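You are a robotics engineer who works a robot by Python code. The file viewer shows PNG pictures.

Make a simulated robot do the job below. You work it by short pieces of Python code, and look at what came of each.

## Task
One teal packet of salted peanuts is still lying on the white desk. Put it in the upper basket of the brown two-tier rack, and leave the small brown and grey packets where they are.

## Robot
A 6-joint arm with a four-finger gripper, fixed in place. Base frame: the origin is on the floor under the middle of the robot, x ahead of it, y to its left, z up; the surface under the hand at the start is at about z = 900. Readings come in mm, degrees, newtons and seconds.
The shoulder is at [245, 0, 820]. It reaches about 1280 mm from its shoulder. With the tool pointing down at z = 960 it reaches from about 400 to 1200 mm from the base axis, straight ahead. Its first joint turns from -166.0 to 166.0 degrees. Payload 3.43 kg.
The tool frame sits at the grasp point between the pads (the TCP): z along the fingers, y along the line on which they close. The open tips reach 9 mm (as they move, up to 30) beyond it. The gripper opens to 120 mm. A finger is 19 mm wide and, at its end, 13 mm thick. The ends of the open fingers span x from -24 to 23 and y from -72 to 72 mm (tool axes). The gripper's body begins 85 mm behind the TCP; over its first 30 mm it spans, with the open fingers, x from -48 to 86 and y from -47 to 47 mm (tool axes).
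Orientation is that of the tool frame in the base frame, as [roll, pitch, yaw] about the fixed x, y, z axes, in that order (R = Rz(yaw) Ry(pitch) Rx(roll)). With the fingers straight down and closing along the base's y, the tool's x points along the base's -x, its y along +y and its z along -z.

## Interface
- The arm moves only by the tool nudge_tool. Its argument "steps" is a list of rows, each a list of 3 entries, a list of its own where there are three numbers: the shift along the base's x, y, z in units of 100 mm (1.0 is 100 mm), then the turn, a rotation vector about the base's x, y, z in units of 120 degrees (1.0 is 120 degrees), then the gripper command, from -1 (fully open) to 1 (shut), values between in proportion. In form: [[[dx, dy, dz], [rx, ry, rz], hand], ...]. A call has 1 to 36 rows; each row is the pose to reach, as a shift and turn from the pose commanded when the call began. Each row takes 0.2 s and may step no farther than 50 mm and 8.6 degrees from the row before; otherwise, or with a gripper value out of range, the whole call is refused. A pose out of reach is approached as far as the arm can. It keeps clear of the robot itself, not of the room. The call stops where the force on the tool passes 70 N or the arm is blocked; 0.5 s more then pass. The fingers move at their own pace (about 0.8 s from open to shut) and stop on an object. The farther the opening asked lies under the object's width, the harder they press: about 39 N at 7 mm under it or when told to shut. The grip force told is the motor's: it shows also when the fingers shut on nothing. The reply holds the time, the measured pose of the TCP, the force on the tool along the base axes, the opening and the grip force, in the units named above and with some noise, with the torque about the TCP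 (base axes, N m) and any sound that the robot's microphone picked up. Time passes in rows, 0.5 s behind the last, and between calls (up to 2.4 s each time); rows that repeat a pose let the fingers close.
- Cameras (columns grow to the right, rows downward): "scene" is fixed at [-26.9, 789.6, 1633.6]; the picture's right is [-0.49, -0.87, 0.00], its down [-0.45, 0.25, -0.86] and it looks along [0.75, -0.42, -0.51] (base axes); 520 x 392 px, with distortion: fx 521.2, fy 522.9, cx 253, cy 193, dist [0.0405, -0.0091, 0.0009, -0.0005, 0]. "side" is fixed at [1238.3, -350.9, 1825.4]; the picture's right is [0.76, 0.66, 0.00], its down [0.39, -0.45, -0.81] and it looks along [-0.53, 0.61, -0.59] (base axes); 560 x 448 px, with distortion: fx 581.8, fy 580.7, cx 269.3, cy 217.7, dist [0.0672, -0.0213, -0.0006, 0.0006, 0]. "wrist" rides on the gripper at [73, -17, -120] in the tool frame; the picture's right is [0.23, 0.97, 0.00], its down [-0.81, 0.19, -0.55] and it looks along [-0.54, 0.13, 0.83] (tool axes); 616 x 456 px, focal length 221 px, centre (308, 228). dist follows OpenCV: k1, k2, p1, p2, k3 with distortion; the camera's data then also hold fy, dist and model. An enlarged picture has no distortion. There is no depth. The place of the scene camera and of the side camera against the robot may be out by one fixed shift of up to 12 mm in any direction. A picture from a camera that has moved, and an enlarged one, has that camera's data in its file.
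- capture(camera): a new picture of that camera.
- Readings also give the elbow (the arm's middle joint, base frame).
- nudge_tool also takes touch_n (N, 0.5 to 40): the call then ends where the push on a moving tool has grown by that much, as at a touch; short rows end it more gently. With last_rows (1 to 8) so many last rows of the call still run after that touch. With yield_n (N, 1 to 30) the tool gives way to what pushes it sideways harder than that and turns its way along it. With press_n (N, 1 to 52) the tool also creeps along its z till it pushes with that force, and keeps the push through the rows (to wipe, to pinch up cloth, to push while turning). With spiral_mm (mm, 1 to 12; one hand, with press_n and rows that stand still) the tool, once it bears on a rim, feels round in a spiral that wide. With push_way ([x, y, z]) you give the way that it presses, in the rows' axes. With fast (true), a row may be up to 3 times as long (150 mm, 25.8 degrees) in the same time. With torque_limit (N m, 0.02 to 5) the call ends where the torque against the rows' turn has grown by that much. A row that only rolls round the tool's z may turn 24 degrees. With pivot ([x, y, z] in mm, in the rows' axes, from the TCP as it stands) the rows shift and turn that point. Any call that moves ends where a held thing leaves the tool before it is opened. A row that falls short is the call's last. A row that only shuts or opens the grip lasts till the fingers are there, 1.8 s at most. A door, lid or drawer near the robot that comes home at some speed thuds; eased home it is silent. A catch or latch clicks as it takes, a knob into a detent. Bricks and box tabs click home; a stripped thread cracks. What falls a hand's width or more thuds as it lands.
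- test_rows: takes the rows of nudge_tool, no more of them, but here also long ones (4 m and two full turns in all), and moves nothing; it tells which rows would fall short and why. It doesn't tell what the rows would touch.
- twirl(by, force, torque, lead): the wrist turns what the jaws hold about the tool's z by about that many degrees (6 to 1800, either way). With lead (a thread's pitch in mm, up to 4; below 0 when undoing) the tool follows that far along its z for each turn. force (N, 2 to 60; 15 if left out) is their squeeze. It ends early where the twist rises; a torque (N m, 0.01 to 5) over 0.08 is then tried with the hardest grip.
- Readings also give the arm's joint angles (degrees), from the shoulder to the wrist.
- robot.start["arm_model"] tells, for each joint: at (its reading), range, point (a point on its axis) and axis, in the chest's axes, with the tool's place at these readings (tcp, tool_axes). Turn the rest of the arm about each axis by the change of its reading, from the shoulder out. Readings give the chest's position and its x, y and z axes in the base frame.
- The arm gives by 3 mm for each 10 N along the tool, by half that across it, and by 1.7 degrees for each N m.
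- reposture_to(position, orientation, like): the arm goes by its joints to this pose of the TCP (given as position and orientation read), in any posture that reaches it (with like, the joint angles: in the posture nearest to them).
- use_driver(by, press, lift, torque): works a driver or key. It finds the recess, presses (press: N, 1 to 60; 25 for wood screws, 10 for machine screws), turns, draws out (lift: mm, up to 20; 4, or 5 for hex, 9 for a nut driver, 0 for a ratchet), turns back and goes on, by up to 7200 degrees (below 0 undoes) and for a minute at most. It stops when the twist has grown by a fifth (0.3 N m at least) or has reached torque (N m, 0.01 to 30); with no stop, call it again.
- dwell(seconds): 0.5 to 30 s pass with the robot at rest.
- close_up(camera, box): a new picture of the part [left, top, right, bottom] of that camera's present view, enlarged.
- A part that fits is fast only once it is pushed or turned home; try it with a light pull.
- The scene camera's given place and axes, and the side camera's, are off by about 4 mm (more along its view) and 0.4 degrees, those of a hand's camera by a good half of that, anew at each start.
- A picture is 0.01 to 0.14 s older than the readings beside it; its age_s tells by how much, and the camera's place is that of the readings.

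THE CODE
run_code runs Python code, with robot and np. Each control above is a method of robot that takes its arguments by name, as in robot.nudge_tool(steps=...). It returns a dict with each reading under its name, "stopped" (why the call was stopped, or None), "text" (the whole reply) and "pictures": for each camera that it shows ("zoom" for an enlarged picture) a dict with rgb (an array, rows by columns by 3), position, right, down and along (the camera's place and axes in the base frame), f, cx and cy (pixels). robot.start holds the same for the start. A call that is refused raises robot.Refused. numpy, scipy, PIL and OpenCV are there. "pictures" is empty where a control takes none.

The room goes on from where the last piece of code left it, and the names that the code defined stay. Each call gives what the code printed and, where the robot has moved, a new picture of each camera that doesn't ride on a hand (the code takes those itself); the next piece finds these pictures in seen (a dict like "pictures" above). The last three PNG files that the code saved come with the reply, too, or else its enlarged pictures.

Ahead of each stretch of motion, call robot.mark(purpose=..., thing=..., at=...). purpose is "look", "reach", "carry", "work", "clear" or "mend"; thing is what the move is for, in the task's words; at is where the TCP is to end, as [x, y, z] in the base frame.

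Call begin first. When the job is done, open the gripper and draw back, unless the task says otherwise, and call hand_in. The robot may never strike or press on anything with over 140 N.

Request:
begin()

```text
The code runs in /workdir/runs/start0.
time: 0.0
position: [545.0, 73.1, 1342.2]
orientation: [179.9, 0.1, -179.8]
force: [-0.4, 0.0, -0.4]
moment: [-0.02, -0.01, 0.03]
opening: 119.5
grasp_force: 0.1
joint angles: [-14.5, -16.4, 0.0, 48.1, -0.1, 89.2, 14.5]
elbow: [107.6, -35.6, 1296.5]
chest position: [255.7, 0.8, 817.3]
chest axes: [[0.9999, 0.0004, -0.0132], [-0.0004, 1.0, 0.0], [0.0132, 0.0, 0.9999]]
at 0 s; pictures: scene, side
```

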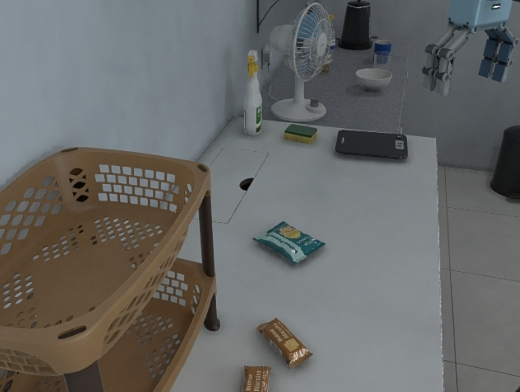

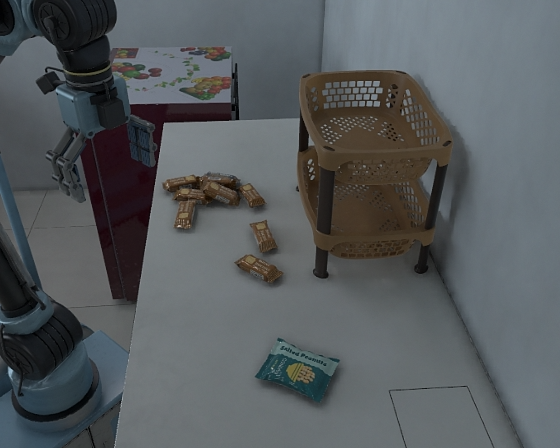

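```python
from PIL import Image
import cv2
print(robot.start.keys())
print(robot.start['arm_model'])
for k,p in robot.start['pictures'].items():
    print(k,{a:b for a,b in p.items() if a!='rgb'})
z1=robot.close_up(camera='scene',box=[240,205,340,280])['pictures']['zoom']
z2=robot.close_up(camera='side',box=[245,325,355,413])['pictures']['zoom']
w=robot.capture(camera='wrist')['pictures']
print(w.keys())
w=w['wrist']
for n,p in (('z1',z1),('z2',z2),('w',w)):
    print(n,p['rgb'].shape,{a:b for a,b in p.items() if a!='rgb'})
    Image.fromarray(p['rgb']).save(n+'.png')
```

```text
dict_keys(['stopped', 'text', 'time', 'position', 'orientation', 'force', 'moment', 'opening', 'grasp_force', 'joint angles', 'elbow', 'chest position', 'chest axes', 'pictures', 'arm_model'])
{'at': [-14.52, -16.44, 0.0, 48.09, -0.11, 89.18, 14.46], 'range': [[-164.0, 164.0], [-52.0, 84.0], [0.0, 0.0], [28.0, 167.0], [-164.0, 164.0], [-115.0, 115.0], [-172.0, 172.0]], 'point': [[-8.8, 0.0, -156.6], [-10.9, 0.0, 3.4], [-53.7, -10.6, 146.2], [-153.6, -35.4, 479.4], [160.7, 47.1, 778.7], [257.5, 72.1, 780.0], [259.3, 72.3, 715.0]], 'axis': [[0.0132, 0.0, -0.9999], [0.0, 0.0, 0.0], [0.0, 0.0, 0.0], [0.0, 0.0, 0.0], [0.968, 0.2508, 0.0128], [-0.2507, 0.9681, -0.0052], [0.0275, 0.0018, -0.9996]], 'slides': [False, False, False, False, False, False, False], 'tcp': [264.2, 72.6, 537.1], 'tool_axes': [[-0.9996, -0.0011, -0.0275], [-0.0011, 1.0, 0.0017], [0.0275, 0.0018, -0.9996]]}
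scene {'position': array([ -26.9,  789.6, 1633.6]), 'right': array([-0.4854, -0.8743,  0.    ]), 'down': array([-0.4497,  0.2497, -0.8576]), 'along': array([ 0.7498, -0.4163, -0.5143]), 'f': 521.2, 'cx': 253.0, 'cy': 193.0, 'fy': 522.9, 'dist': array([ 0.0405, -0.0091,  0.0009, -0.0005,  0.    ]), 'model': 'radial', 'age_s': 0.05}
wrist {'position': array([ 472.2,   55.5, 1460.7]), 'right': array([-0.2317,  0.9728,  0.0019]), 'down': array([0.8095, 0.1918, 0.5549]), 'along': array([ 0.5394,  0.1301, -0.8319]), 'f': 221.0, 'cx': 308.0, 'cy': 228.0, 'age_s': 0.026}
side {'position': array([1238.3, -350.9, 1825.4]), 'right': array([0.755 , 0.6557, 0.    ]), 'down': array([ 0.3878, -0.4465, -0.8064]), 'along': array([-0.5288,  0.6089, -0.5913]), 'f': 581.8, 'cx': 269.3, 'cy': 217.7, 'fy': 580.7, 'dist': array([ 0.0672, -0.0213, -0.0006,  0.0006,  0.    ]), 'model': 'radial', 'age_s': 0.044}
dict_keys(['wrist'])
z1 (392, 520, 3) {'position': array([ -26.9,  789.6, 1633.6]), 'right': array([-0.4854, -0.8743,  0.    ]), 'down': array([-0.4497,  0.2497, -0.8576]), 'along': array([ 0.7498, -0.4163, -0.5143]), 'f': 2711.5, 'cx': 67.7, 'cy': -60.7, 'age_s': 0.05}
z2 (445, 560, 3) {'position': array([1238.3, -350.9, 1825.4]), 'right': array([0.755 , 0.6557, 0.    ]), 'down': array([ 0.3878, -0.4465, -0.8064]), 'along': array([-0.5288,  0.6089, -0.5913]), 'f': 2970.1, 'cx': 124.0, 'cy': -547.0, 'age_s': 0.044}
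w (456, 616, 3) {'position': array([ 472.2,   55.5, 1460.7]), 'right': array([-0.2317,  0.9728,  0.0019]), 'down': array([0.8095, 0.1918, 0.5549]), 'along': array([ 0.5394,  0.1301, -0.8319]), 'f': 221.0, 'cx': 308.0, 'cy': 228.0, 'age_s': 0.026}
at 0 s; pictures: z1.png, z2.png, w.png
```

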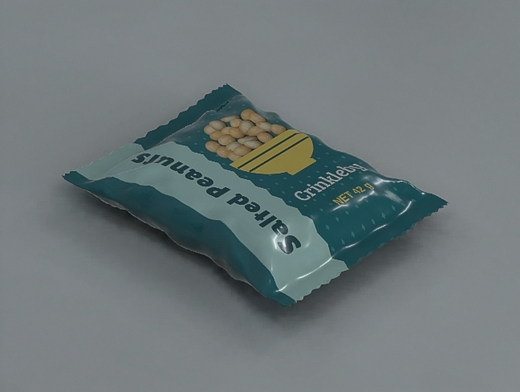

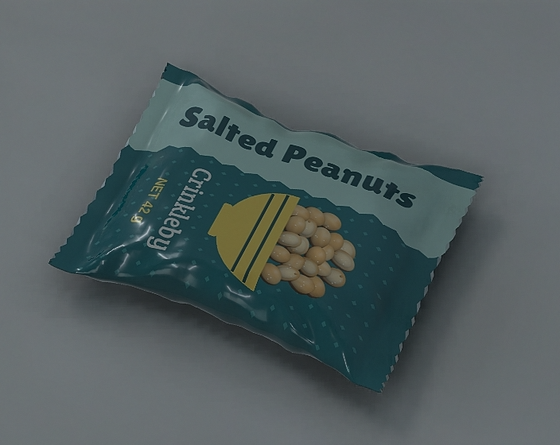

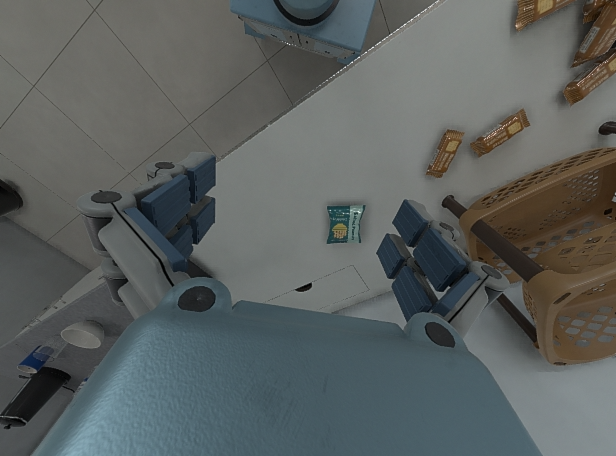

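```python
def ray(p,uv):
    u,v=uv
    if 'dist' in p:
        K=np.array([[p['f'],0,p['cx']],[0,p.get('fy',p['f']),p['cy']],[0,0,1]])
        x,y=cv2.undistortPoints(np.array([[[u,v]]],float),K,np.array(p['dist']))[0,0]
    else:
        x=(u-p['cx'])/p['f'];y=(v-p['cy'])/p['f']
    d=x*np.array(p['right'])+y*np.array(p['down'])+np.array(p['along'])
    return np.array(p['position'],float),d/np.linalg.norm(d)
def tri(*obs):
    A=np.zeros((3,3));b=np.zeros(3);rs=[ray(p,uv) for p,uv in obs]
    for o,d in rs:
        M=np.eye(3)-np.outer(d,d);A+=M;b+=M@o
    X=np.linalg.solve(A,b)
    return X.round(1),[round(float(np.linalg.norm(np.cross(X-o,d))),1) for o,d in rs]
def onz(p,uv,z):
    o,d=ray(p,uv);return (o+d*(z-o[2])/d[2]).round(1)
def proj(p,X):
    X=np.array(X,float)-p['position']
    c=np.array([X@p['right'],X@p['down'],X@p['along']])
    if 'dist' in p:
        K=np.array([[p['f'],0,p['cx']],[0,p.get('fy',p['f']),p['cy']],[0,0,1]])
        return cv2.projectPoints(c[None],np.zeros(3),np.zeros(3),K,np.array(p['dist']))[0][0,0]
    return np.array([p['cx']+p['f']*c[0]/c[2],p['cy']+p['f']*c[1]/c[2]])
cor={}
for n,a,b in (('A',(63,177),(484,177)),('B',(226,83),(381,392)),('C',(448,202),(48,265)),('D',(288,307),(167,62)),('bowlL',(230,166),(299,197)),('bowlR',(293,129),(253,291))):
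    cor[n]=tri((z1,a),(z2,b));print(n,cor[n])
r1=robot.close_up(camera='scene',box=[0,130,260,392])['pictures']['zoom']
r2=robot.close_up(camera='side',box=[270,55,480,290])['pictures']['zoom']
z3=robot.close_up(camera='wrist',box=[305,195,385,255])['pictures']['zoom']
for n,p in (('r1',r1),('r2',r2),('z3',z3)):
    print(n,p['rgb'].shape)
    im=Image.fromarray(p['rgb']);im.resize((im.width*2,im.height*2),Image.LANCZOS).save(n+'.png')
```

```text
A (array([841.2, 314. , 916.9]), [3.6, 3.6])
B (array([870.2, 209.6, 916.3]), [3.4, 3.4])
C (array([741.4, 173.4, 916.2]), [2.8, 2.8])
D (array([711.4, 277.7, 919. ]), [3.0, 3.0])
bowlL (array([798.5, 252.3, 927.9]), [3.2, 3.2])
bowlR (array([811.8, 209.4, 925. ]), [2.5, 2.5])
r1 (392, 520, 3)
r2 (445, 560, 3)
z3 (456, 616, 3)
at 0 s; pictures: r1.png, r2.png, z3.png
```

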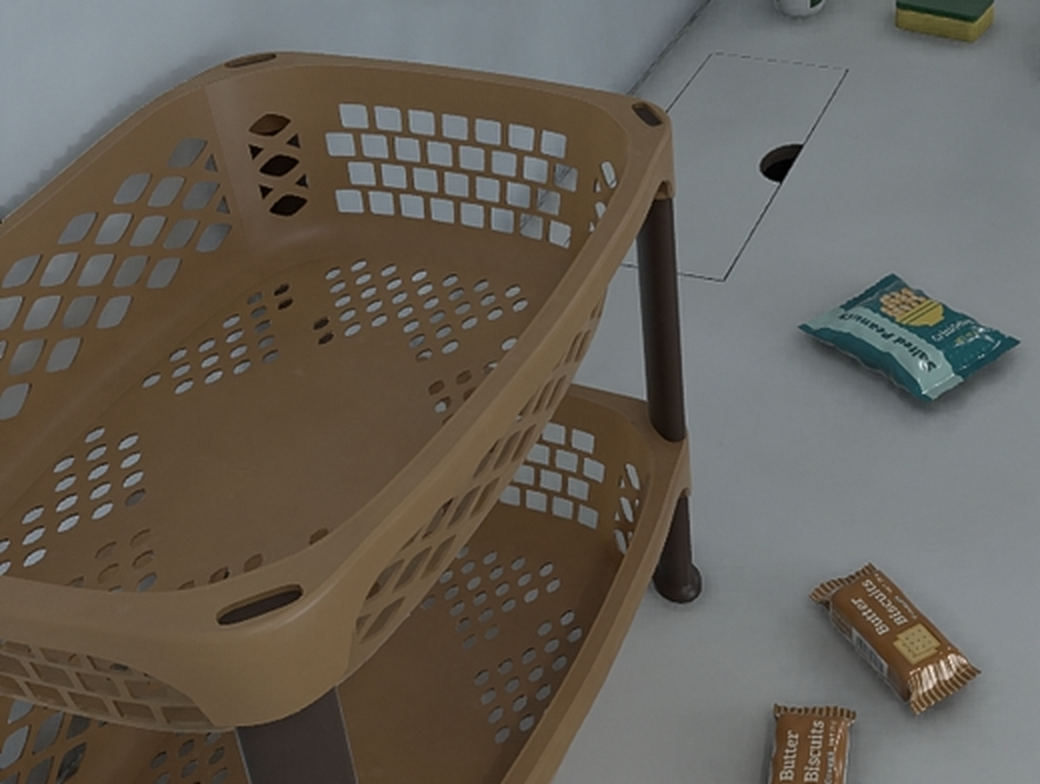

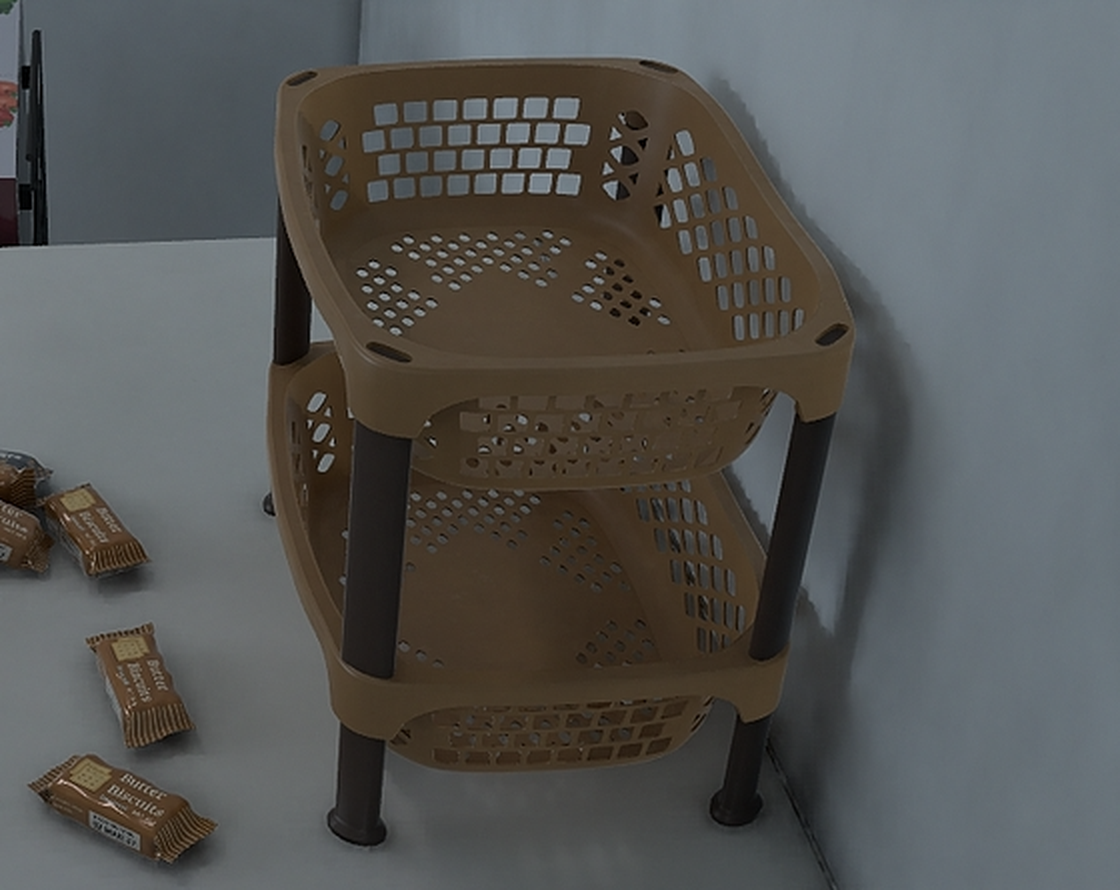

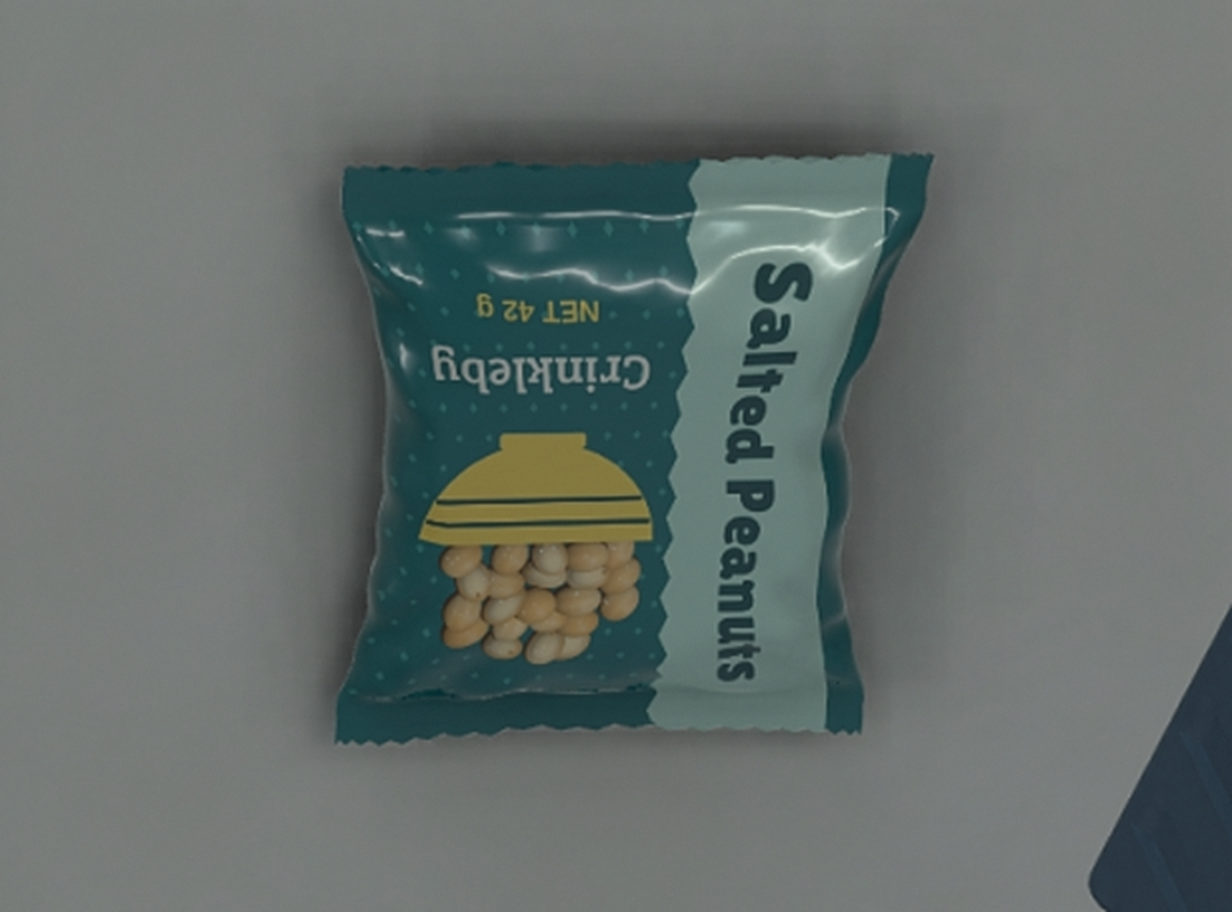

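```python
h=lambda t:(t[0]/2,t[1]/2)
for n,a,b,c in (('A',(63,177),(484,177),(862,734)),('B',(226,83),(381,392),(335,743)),('C',(448,202),(48,265),(343,167)),('D',(288,307),(167,62),(935,154)),('bowlL',(230,166),(299,197),(653,540)),('bowlR',(293,129),(253,291),(419,540))):
    print(n,tri((z1,a),(z2,b),(z3,h(c))),tri((z1,a),(z3,h(c))),tri((z2,b),(z3,h(c))),onz(z3,h(c),915))
print('waist',onz(z3,h((383,460)),915),onz(z3,h((848,460)),915))
# rack slots
rk={}
for n,a,b in (('near_front',(645,113),(388,352)),('near_wall',(251,61),(832,334)),('far_front',(260,605),(301,77)),('foot',(680,590),(357,830))):
    rk[n]=tri((r1,h(a)),(r2,h(b)));print(n,rk[n])
zr=np.mean([rk[k][0][2] for k in ('near_front','near_wall','far_front')])
print('far_wall',onz(r2,h((657,66)),zr))
S=robot.start['pictures']
print('hatch',tri((r1,h((724,281))),(S['side'],(389,390))))
print('hatch',tri((r1,h((724,281))),(S['side'],(389,390)),(S['wrist'],(354,265))))
```

```text
A (array([841.5, 313.9, 917.2]), [3.8, 3.4, 0.5]) (array([839.2, 312.5, 918.1]), [1.9, 1.9]) (array([843.1, 315.8, 916.8]), [1.3, 1.3]) [843.5 315.2 915. ]
B (array([869.9, 210. , 916.2]), [3.5, 3.3, 0.5]) (array([866.5, 209.1, 918.4]), [1.4, 1.4]) (array([871.4, 212.1, 914.9]), [1.2, 1.2]) [870.6 210.8 915. ]
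C (array([741.3, 174. , 916.5]), [3.1, 2.4, 1.0]) (array([738.7, 173.7, 918.8]), [1.6, 1.6]) (array([742.4, 175.8, 915. ]), [0.5, 0.5]) [742.2 175.3 915. ]
D (array([711.9, 277.7, 919.3]), [3.4, 2.7, 0.8]) (array([710.4, 276.6, 920.1]), [2.0, 2.0]) (array([713.2, 279.2, 919. ]), [0.9, 0.9]) [714.6 279.9 915. ]
bowlL (array([798.8, 252.4, 928.3]), [3.5, 2.9, 0.7]) (array([796.8, 251.3, 929.4]), [1.9, 1.9]) (array([800.3, 254. , 927.9]), [1.0, 1.0]) [807.7 257.8 915. ]
bowlR (array([811.7, 209.6, 925.1]), [2.6, 2.3, 0.4]) (array([809.6, 209. , 926.5]), [1.2, 1.2]) (array([812.8, 211. , 924.3]), [0.8, 0.8]) [818.3 212.9 915. ]
waist [801.9 200.7 915. ] [781.1 288.4 915. ]
near_front (array([ 652.1,  506.9, 1242.5]), [0.5, 0.5])
near_wall (array([ 821.6,  675.5, 1242.2]), [3.1, 3.1])
far_front (array([ 391.9,  764. , 1245. ]), [0.5, 0.5])
foot (array([649.6, 506.6, 900. ]), [4.2, 4.2])
far_wall [ 558.7  940.5 1243.2]
hatch (array([945.9, 326.2, 902. ]), [4.1, 4.1])
hatch (array([945. , 328. , 902.7]), [5.1, 3.5, 2.7])
at 0 s; pictures: none, as the robot has not moved
```

```python
f1=robot.close_up(camera='scene',box=[0,170,200,345])['pictures']['zoom']
f2=robot.close_up(camera='side',box=[305,75,445,165])['pictures']['zoom']
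C0=np.array([606,721.5]);ul=np.array([-0.709,0.705]);us=np.array([0.705,0.709])
def rect(p,z,s=2):
    a=np.arange(-150,150,1/s);b=np.arange(-210,210,1/s)
    A,B=np.meshgrid(a,b[::-1])
    X=np.dstack([C0[0]+A*us[0]+B*ul[0],C0[1]+A*us[1]+B*ul[1],np.full(A.shape,z)])-p['position']
    d=X@p['along']
    u=p['cx']+p['f']*(X@p['right'])/d;v=p['cy']+p['f']*(X@p['down'])/d
    return cv2.remap(p['rgb'],u.astype('f4'),v.astype('f4'),cv2.INTER_CUBIC)
for i,z in enumerate((1120,1135,1150)):
    im=np.hstack([rect(f1,z),rect(f2,z)]).astype(float)*1.6
    im=im.clip(0,255).astype('u1').copy()
    for x in (300,900): cv2.line(im,(x,0),(x,840),(255,0,0),1)
    cv2.line(im,(0,420),(1200,420),(255,0,0),1)
    Image.fromarray(im).save(f'rect{i}.png')
```

```text
at 0 s; pictures: rect0.png, rect1.png, rect2.png
```

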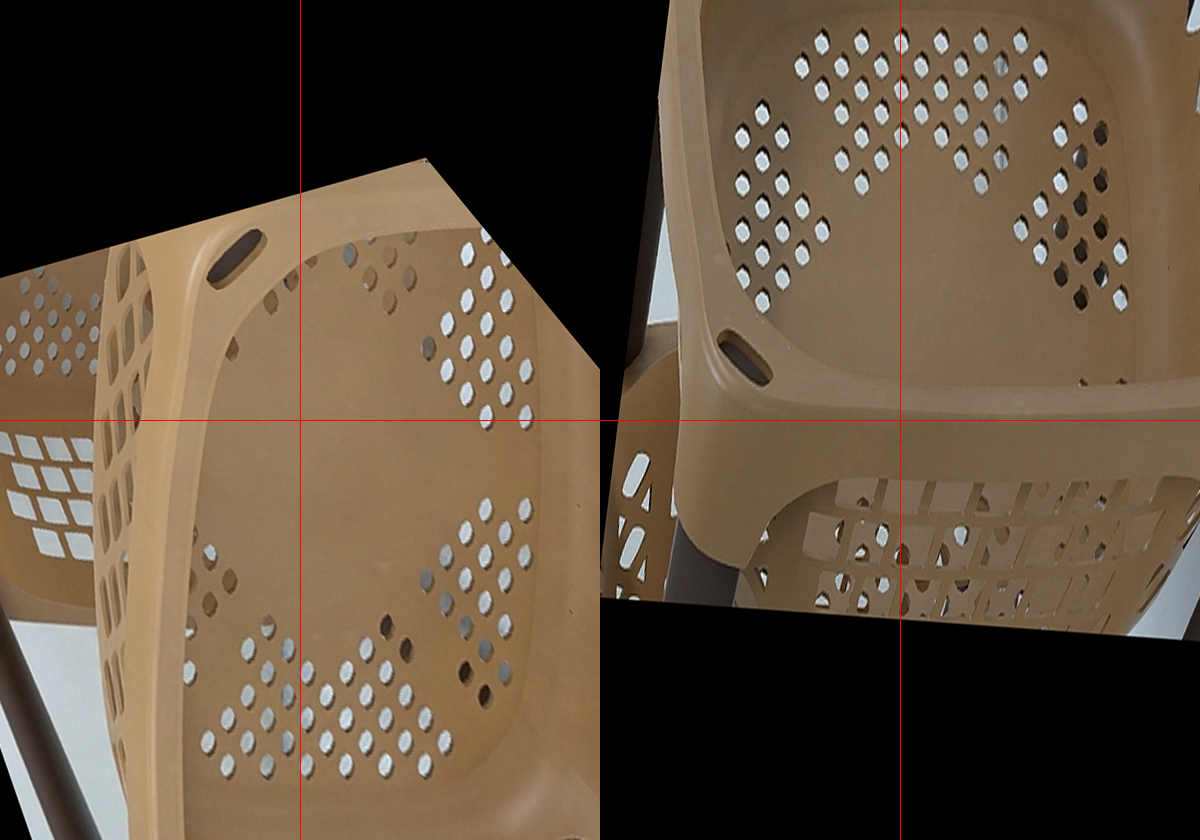

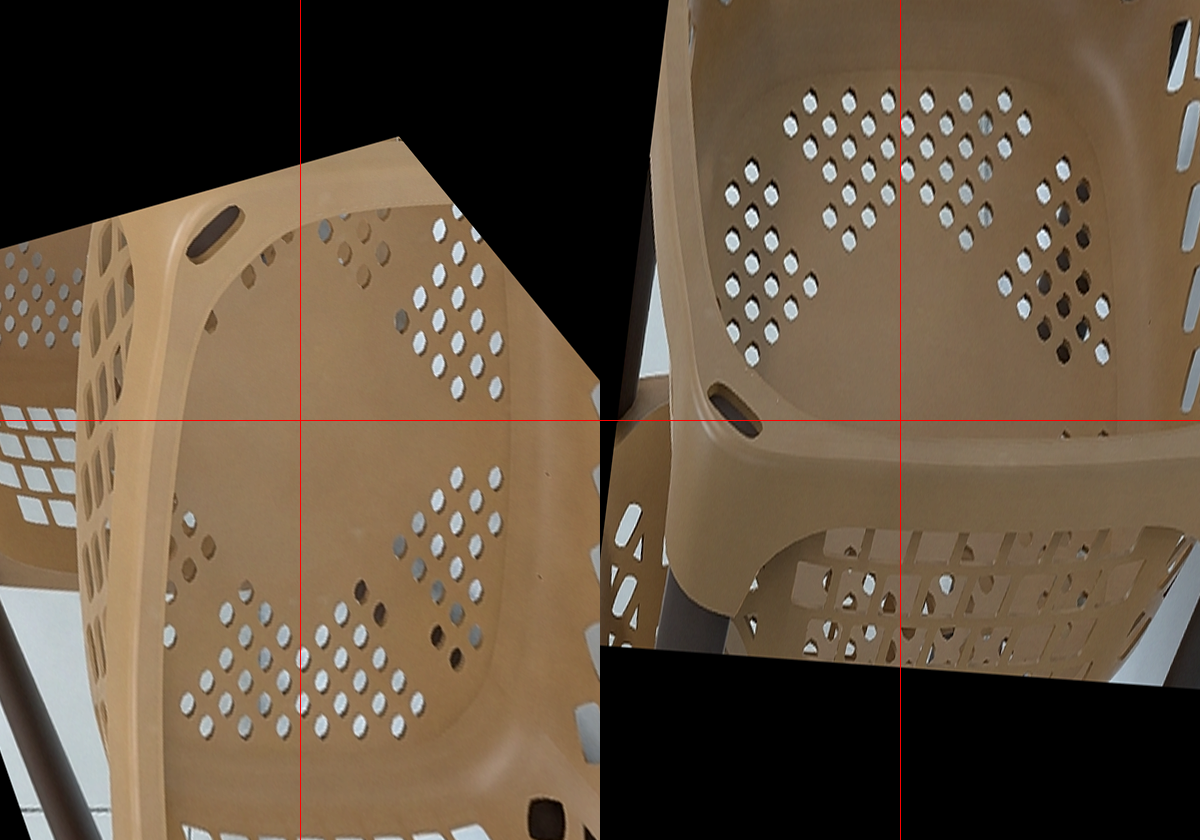

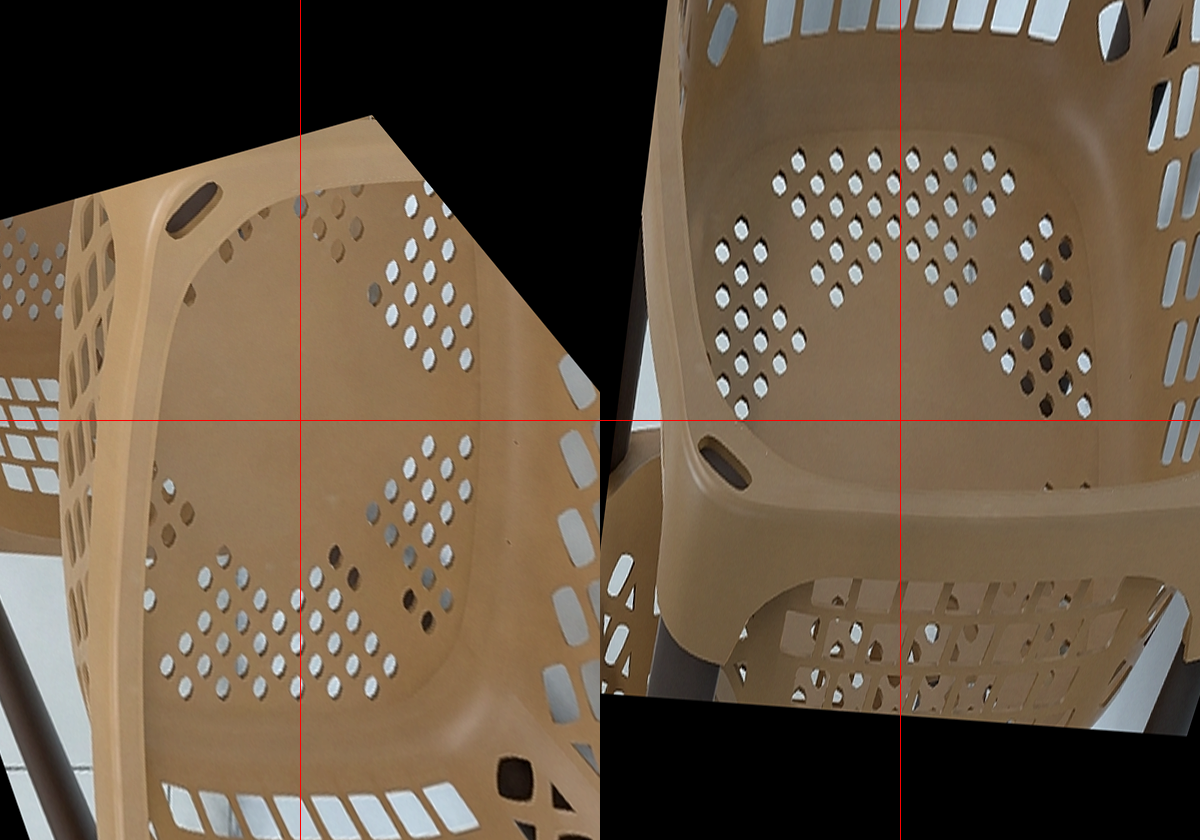

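```python
from scipy.spatial.transform import Rotation as Rot
from scipy.interpolate import BSpline
cmd={'p':np.array(robot.start['position'],float),'yaw':0.2}
G=lambda mm:1-2*mm/120
def curve(ctrl):
    ctrl=np.array(ctrl,float);n=len(ctrl);k=min(2,n-1)
    t=np.r_[[0]*k,np.linspace(0,1,n-k+1),[1]*k]
    return BSpline(t,ctrl,k)(np.linspace(0,1,600))
def plan(via,yaw,g,vmax=42,yawspan=(0,1),nmin=3):
    P=curve([cmd['p']]+list(via));s=np.r_[0,np.cumsum(np.linalg.norm(np.diff(P,axis=0),axis=1))]
    n=nmin
    while True:
        i=np.arange(n);v=np.minimum(1,np.minimum((i+0.8)/3,(n-i-0.3)/3.5));v=v/v.sum()*s[-1]
        if v.max()<=vmax:break
        n+=1
    ss=np.cumsum(v);rows=[];pts=[]
    for x in ss:
        p=np.array([np.interp(x,s,P[:,j]) for j in range(3)]);pts.append(p)
        f=np.clip((x/s[-1]-yawspan[0])/(yawspan[1]-yawspan[0]),0,1)
        rows.append([((p-cmd['p'])/100).tolist(),[0,0,float(f*(yaw-cmd['yaw'])/120)],float(g)])
    return rows,np.array(pts)
def go(via,yaw,g,**k):
    rows,pts=plan(via,yaw,g,**k)
    r=robot.nudge_tool(steps=rows)
    cmd['p']=pts[-1] if not r['stopped'] else np.array(r['position'],float);cmd['yaw']=yaw
    print(r['text']);return r
via=[(791,244,1130),(791,244,1000)]
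rows,pts=plan(via,15.6,-1,yawspan=(0,.85))
print(robot.test_rows(steps=rows)['text'])
rel=lambda p,y:[((np.array(p)-cmd['p'])/100).tolist(),[0,0,(y-cmd['yaw'])/120],-1]
t=robot.test_rows(steps=[rel((791,244,927),15.6),rel((770,290,1330),20),rel((606,721,1330),45),rel((606,721,1167),45)]);print(t['text'])
```

```text
every row is in reach
would fall short: row 3, 4 (row 3: the arm is stretched; short by 254.0 mm and 13.0 degrees; another posture of the arm reaches the last pose)
at 0 s; pictures: scene, side
```

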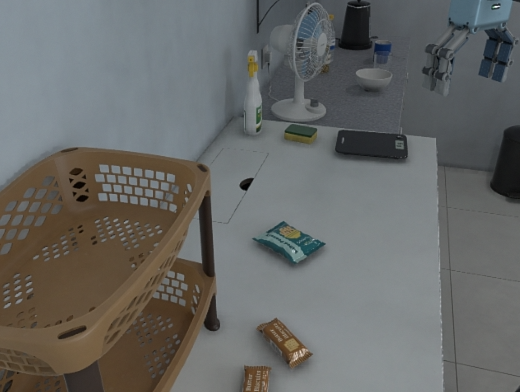

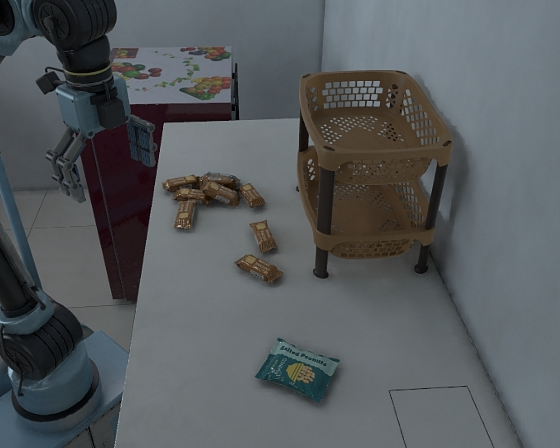

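```python
def Rof(yaw,tilt,az=None):
    # yaw about z from the start; fingers lean outward (toward azimuth az) by tilt
    az=yaw if az is None else az
    ax=np.array([np.sin(np.radians(az)),-np.cos(np.radians(az)),0])
    return Rot.from_rotvec(ax*np.radians(tilt))*Rot.from_euler('z',yaw,degrees=True)
cmd['R']=Rof(0.2,0)
def rel(p,R,g=-1): return [((np.array(p)-cmd['p'])/100).tolist(),(np.degrees((R*cmd['R'].inv()).as_rotvec())/120).tolist(),float(g)]
print(Rof(45,30).apply([0,0,-1]))
for P in ((624,683,1310),(624,683,1170)):
  for tilt in (0,10,20,30,40,50,60):
    t=robot.test_rows(steps=[rel(P,Rof(45,tilt))]);print(P,tilt,t['text'])
print(t.keys())
```

```text
[ 0.35355339  0.35355339 -0.8660254 ]
(624, 683, 1310) 0 would fall short: row 1 (row 1: the arm is stretched; short by 107.0 mm and 8.0 degrees; no clear posture reaches the last pose from here; it does with the tool turned by [21.0, -21.0, 0.0] degrees about the base axes)
(624, 683, 1310) 10 would fall short: row 1 (row 1: the arm is stretched; short by 58.0 mm and 5.0 degrees; no clear posture reaches the last pose from here; it does with the tool turned by [30.0, 0.0, 4.0] degrees about the base axes)
(624, 683, 1310) 20 every row is in reach
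(624, 683, 1310) 30 every row is in reach
(624, 683, 1310) 40 every row is in reach
(624, 683, 1310) 50 every row is in reach
(624, 683, 1310) 60 every row is in reach
(624, 683, 1170) 0 every row is in reach
(624, 683, 1170) 10 every row is in reach
(624, 683, 1170) 20 every row is in reach
(624, 683, 1170) 30 every row is in reach
(624, 683, 1170) 40 every row is in reach
(624, 683, 1170) 50 every row is in reach
(624, 683, 1170) 60 every row is in reach
dict_keys(['stopped', 'text', 'every row is in reach', 'pictures'])
at 0 s; pictures: scene, side
```

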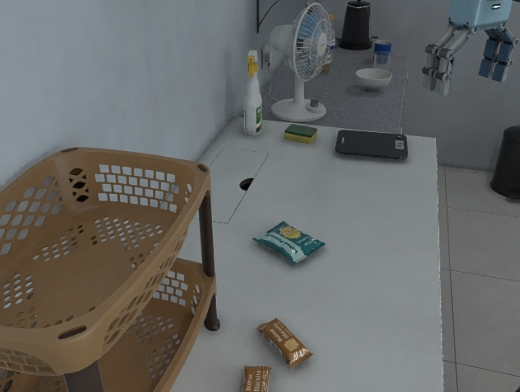

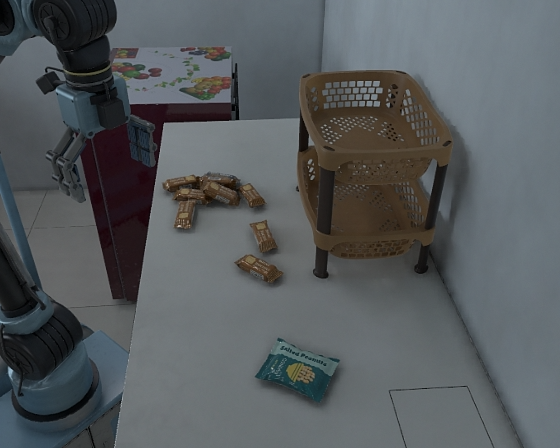

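```python
g1=robot.close_up(camera='side',box=[0,0,250,210])['pictures']['zoom']
im=(g1['rgb']*1.6).clip(0,255).astype('u1');im=cv2.resize(im,None,fx=2,fy=2,interpolation=cv2.INTER_CUBIC)
R0=Rot.from_euler('xyz',robot.start['orientation'],degrees=True);p0=np.array(robot.start['position'])
for q in ((73,-17,-120),(0,0,0),(0,0,-243),(0,0,-178),(86,0,-100)):
    u=proj(g1,p0+R0.apply(q))*2;cv2.circle(im,tuple(int(x) for x in u),5,(255,0,0),-1)
Image.fromarray(im).save('hand.png')
im=(np.hstack([rect(r1,1243),rect(r2,1243)])*1.6).clip(0,255).astype('u1').copy()
for x in (300,900): cv2.line(im,(x,0),(x,840),(255,0,0),1)
cv2.line(im,(0,420),(1200,420),(255,0,0),1)
Image.fromarray(im).save('rim.png')
```

```text
at 0 s; pictures: hand.png, rim.png
```

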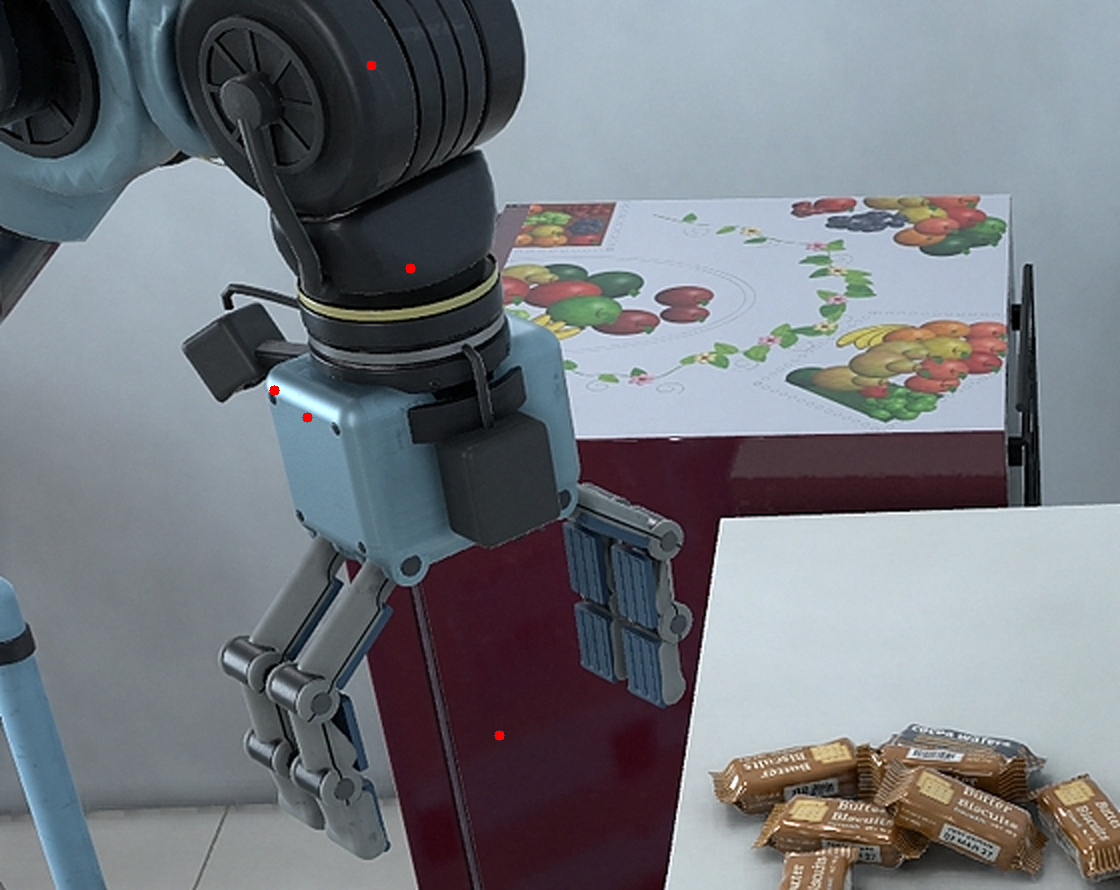

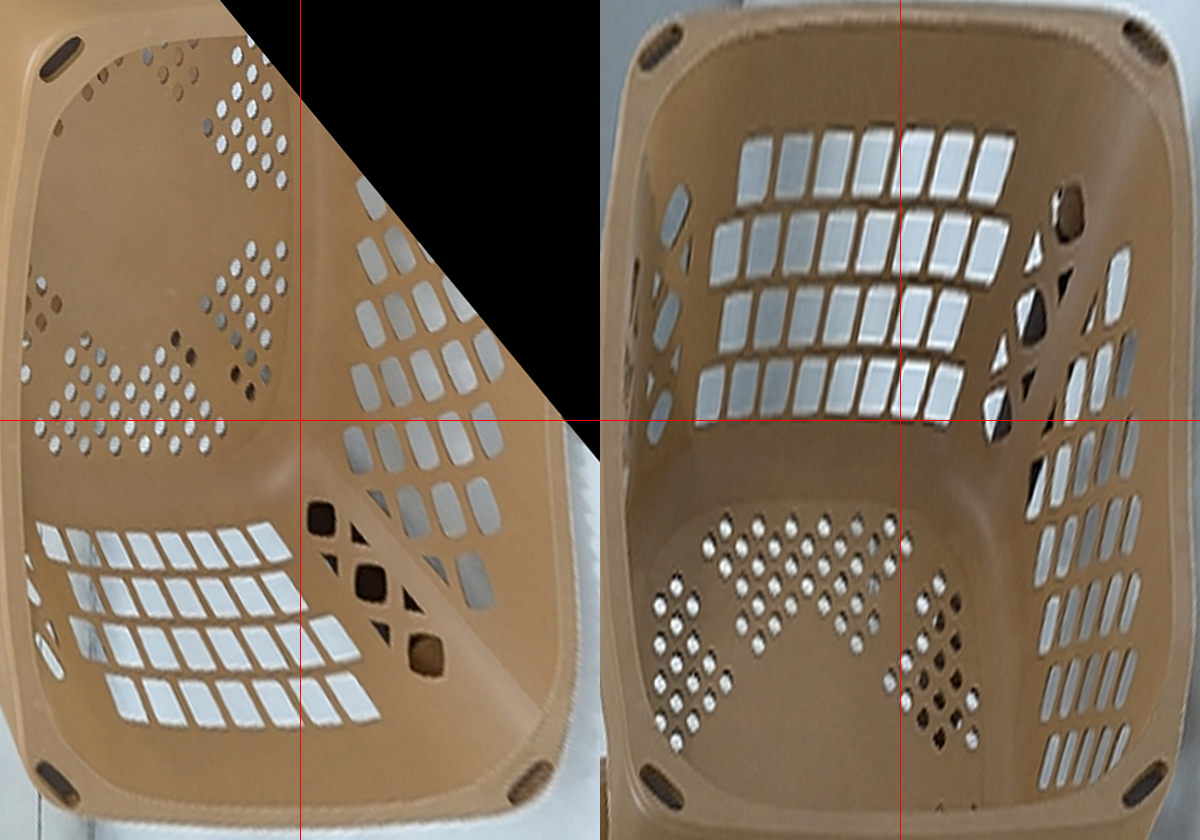

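```python
robot.mark(purpose='reach',thing='teal packet of salted peanuts',at=[791,244,927])
r=go([(791,244,1130),(791,244,1000)],15.6,-1,yawspan=(0,.85));cmd['R']=Rof(15.6,0)
w2=robot.capture(camera='wrist')['pictures']['wrist']
im=cv2.resize(w2['rgb'],None,fx=2,fy=2,interpolation=cv2.INTER_CUBIC)
for k in cor:
    u=proj(w2,cor[k][0])*2;print(k,u);cv2.circle(im,tuple(int(x) for x in u),3,(255,0,0),-1)
Image.fromarray(im).save('w2.png')
s1=robot.close_up(camera='scene',box=[210,150,380,280])['pictures']['zoom']
s2=robot.close_up(camera='side',box=[210,270,390,415])['pictures']['zoom']
for n,p in (('s1',s1),('s2',s2)):
    im=cv2.resize((p['rgb']*1.4).clip(0,255).astype('u1'),None,fx=2,fy=2,interpolation=cv2.INTER_CUBIC)
    R0=Rot.from_euler('xyz',r['orientation'],degrees=True);p0=np.array(r['position'])
    for q in ((14,66,9),(-14,66,9),(14,-66,9),(-14,-66,9)):
        u=proj(p,p0+R0.apply(q))*2;cv2.circle(im,tuple(int(x) for x in u),3,(255,0,0),-1)
    Image.fromarray(im).save(n+'.png')
```

```text
time: 4.0
position: [787.5, 243.3, 1001.3]
orientation: [179.7, 0.1, -164.7]
force: [-0.6, -0.5, -0.2]
moment: [0.02, -0.02, 0.01]
opening: 119.5
grasp_force: 0.1
joint angles: [-24.7, 4.8, 0.0, 97.9, -0.1, 89.2, 9.5]
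elbow: [281.9, 15.6, 1316.3]
joints allow a turn about the tool's z of: [160.0, -180.0]
chest position: [255.8, 0.8, 817.3]
chest axes: [[0.9999, 0.0004, -0.0133], [-0.0004, 1.0, 0.0], [0.0133, 0.0, 0.9999]]
A [676.41643079 483.43499838]
B [486.83165431 447.58504346]
C [509.89291599 160.85343489]
D [775.5475445  230.41185879]
bowlL [618.68771017 384.69022675]
bowlR [524.24924643 364.72821662]
at 4 s; pictures: scene, side, w2.png, s1.png, s2.png
```

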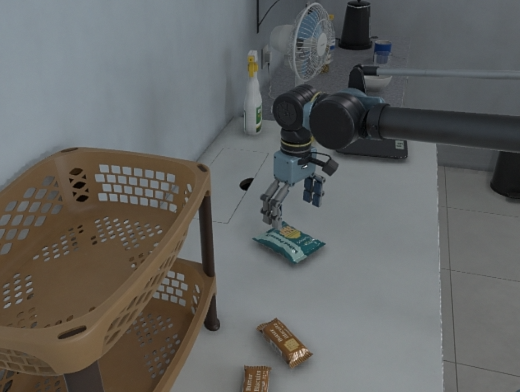

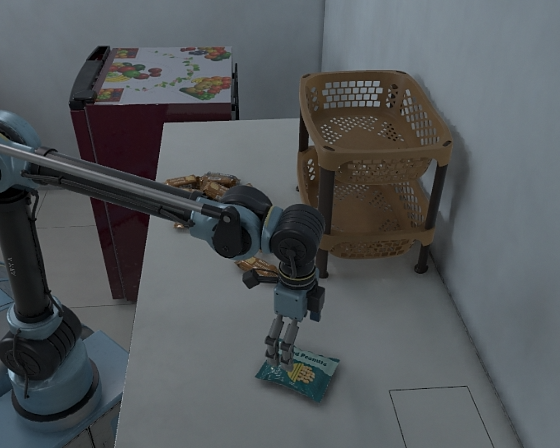

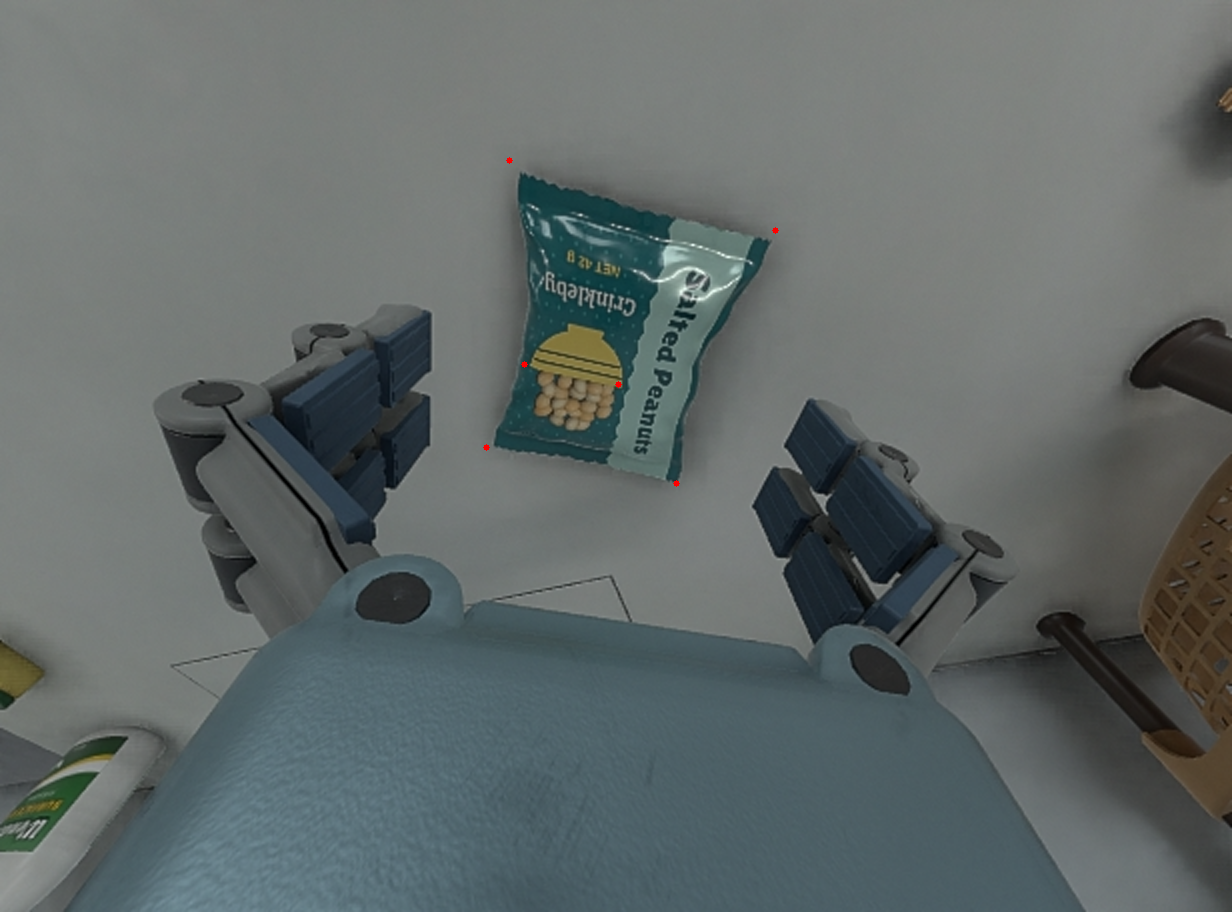

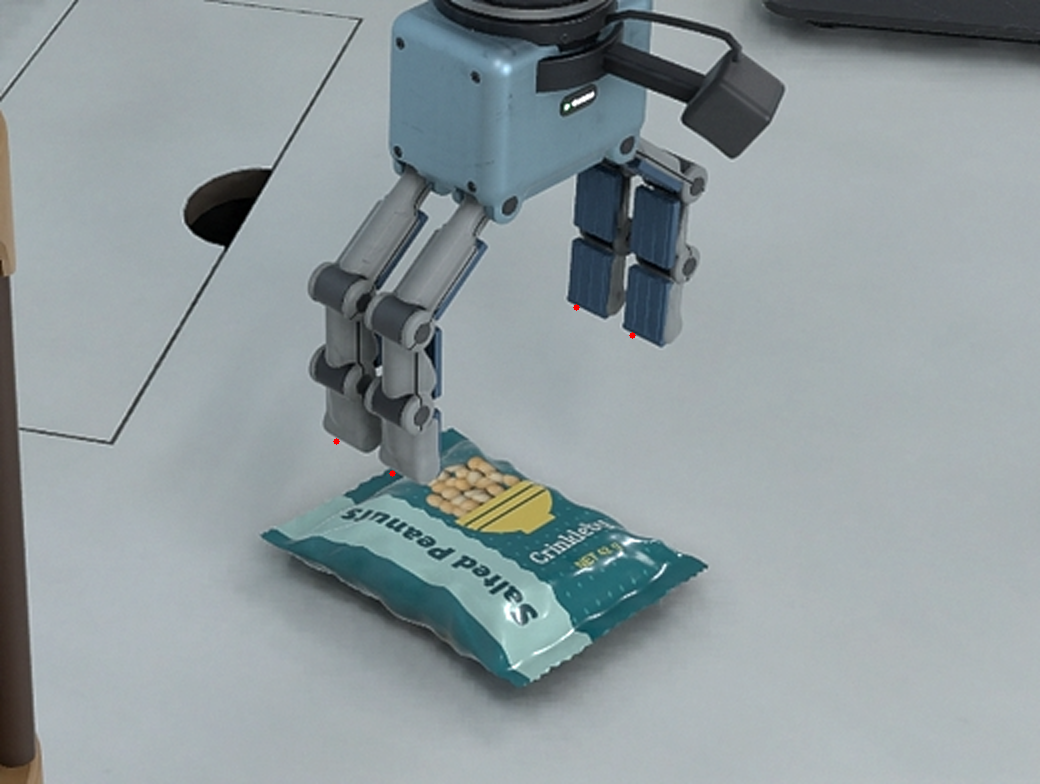

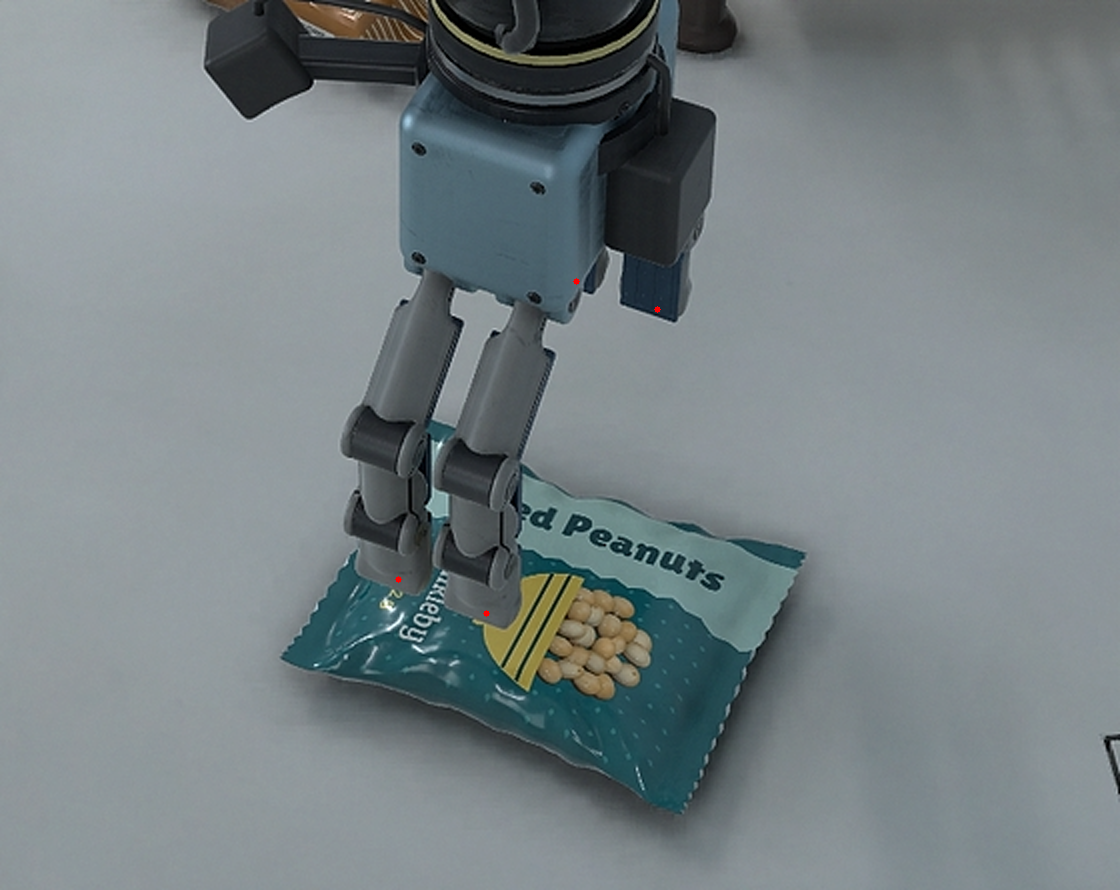

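```python
for n,c,d in (('A',(862,734),(679,482)),('B',(335,743),(494,446)),('C',(343,167),(520,172)),('D',(935,154),(772,239)),('bowlL',(653,540),(622,386)),('bowlR',(419,540),(530,365))):
    print(n,tri((z3,h(c)),(w2,h(d))),cor[n][0])
print('foot',tri((S['wrist'],(448,202)),(w2,h((1185,358)))))
print('hatch',tri((S['wrist'],(354,265)),(w2,h((612,576)))))
# finger tips, as the fixed cameras see them
R0=Rot.from_euler('xyz',r['orientation'],degrees=True);p0=np.array(r['position'])
X,e=tri((s1,(569,299)),(s2,(517,617)));print('tip',X,e,R0.inv().apply(X-p0))
for nm,a,b in (('hub -y far',None,None),): pass
for q in ((23,60,9),(-23,60,9),(23,-60,9),(-23,-60,9),(4,-60,9),(-4,-60,9),(-4,60,9)):
    print(q,(proj(s1,p0+R0.apply(q))*2).round(),(proj(s2,p0+R0.apply(q))*2).round(),(proj(w2,p0+R0.apply(q))*2).round())
print(s1['f'],s2['f'],w2['position'],p0+R0.apply((73,-17,-120)))
print(robot.capture(camera='wrist')['text'])
```

```text
A (array([827.5, 303.9, 938.2]), [0.3, 0.3]) [841.2 314.  916.9]
B (array([874.9, 212.9, 907.4]), [1.0, 1.0]) [870.2 209.6 916.3]
C (array([744. , 176.8, 910.4]), [0.7, 0.7]) [741.4 173.4 916.2]
D (array([714.5, 279.8, 915.4]), [0.0, 0.0]) [711.4 277.7 919. ]
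bowlL (array([797.7, 252.7, 930.5]), [0.8, 0.8]) [798.5 252.3 927.9]
bowlR (array([813. , 211.4, 921.8]), [1.0, 1.0]) [811.8 209.4 925. ]
foot (array([656.2, 503.2, 906.9]), [0.3, 0.3])
hatch (array([964.8, 340.2, 880.3]), [1.7, 1.7])
tip [867.6  71.7 865.5] [188.3, 188.3] [ -31.74336954 -187.36306076  134.87643217]
(23, 60, 9) [423. 477.] [543. 285.] [810. 405.]
(-23, 60, 9) [330. 425.] [677. 332.] [753. 510.]
(23, -60, 9) [641. 351.] [380. 555.] [429. 318.]
(-23, -60, 9) [549. 305.] [523. 609.] [428. 449.]
(4, -60, 9) [602. 331.] [439. 577.] [428. 378.]
(-4, -60, 9) [586. 323.] [464. 586.] [428. 401.]
(-4, 60, 9) [368. 446.] [621. 312.] [775. 471.]
1576.5 1798.0 [ 722.4  208.1 1120.2] [ 721.53712791  206.97877516 1121.08175208]
taken
at 4 s; pictures: none, as the robot has not moved
```

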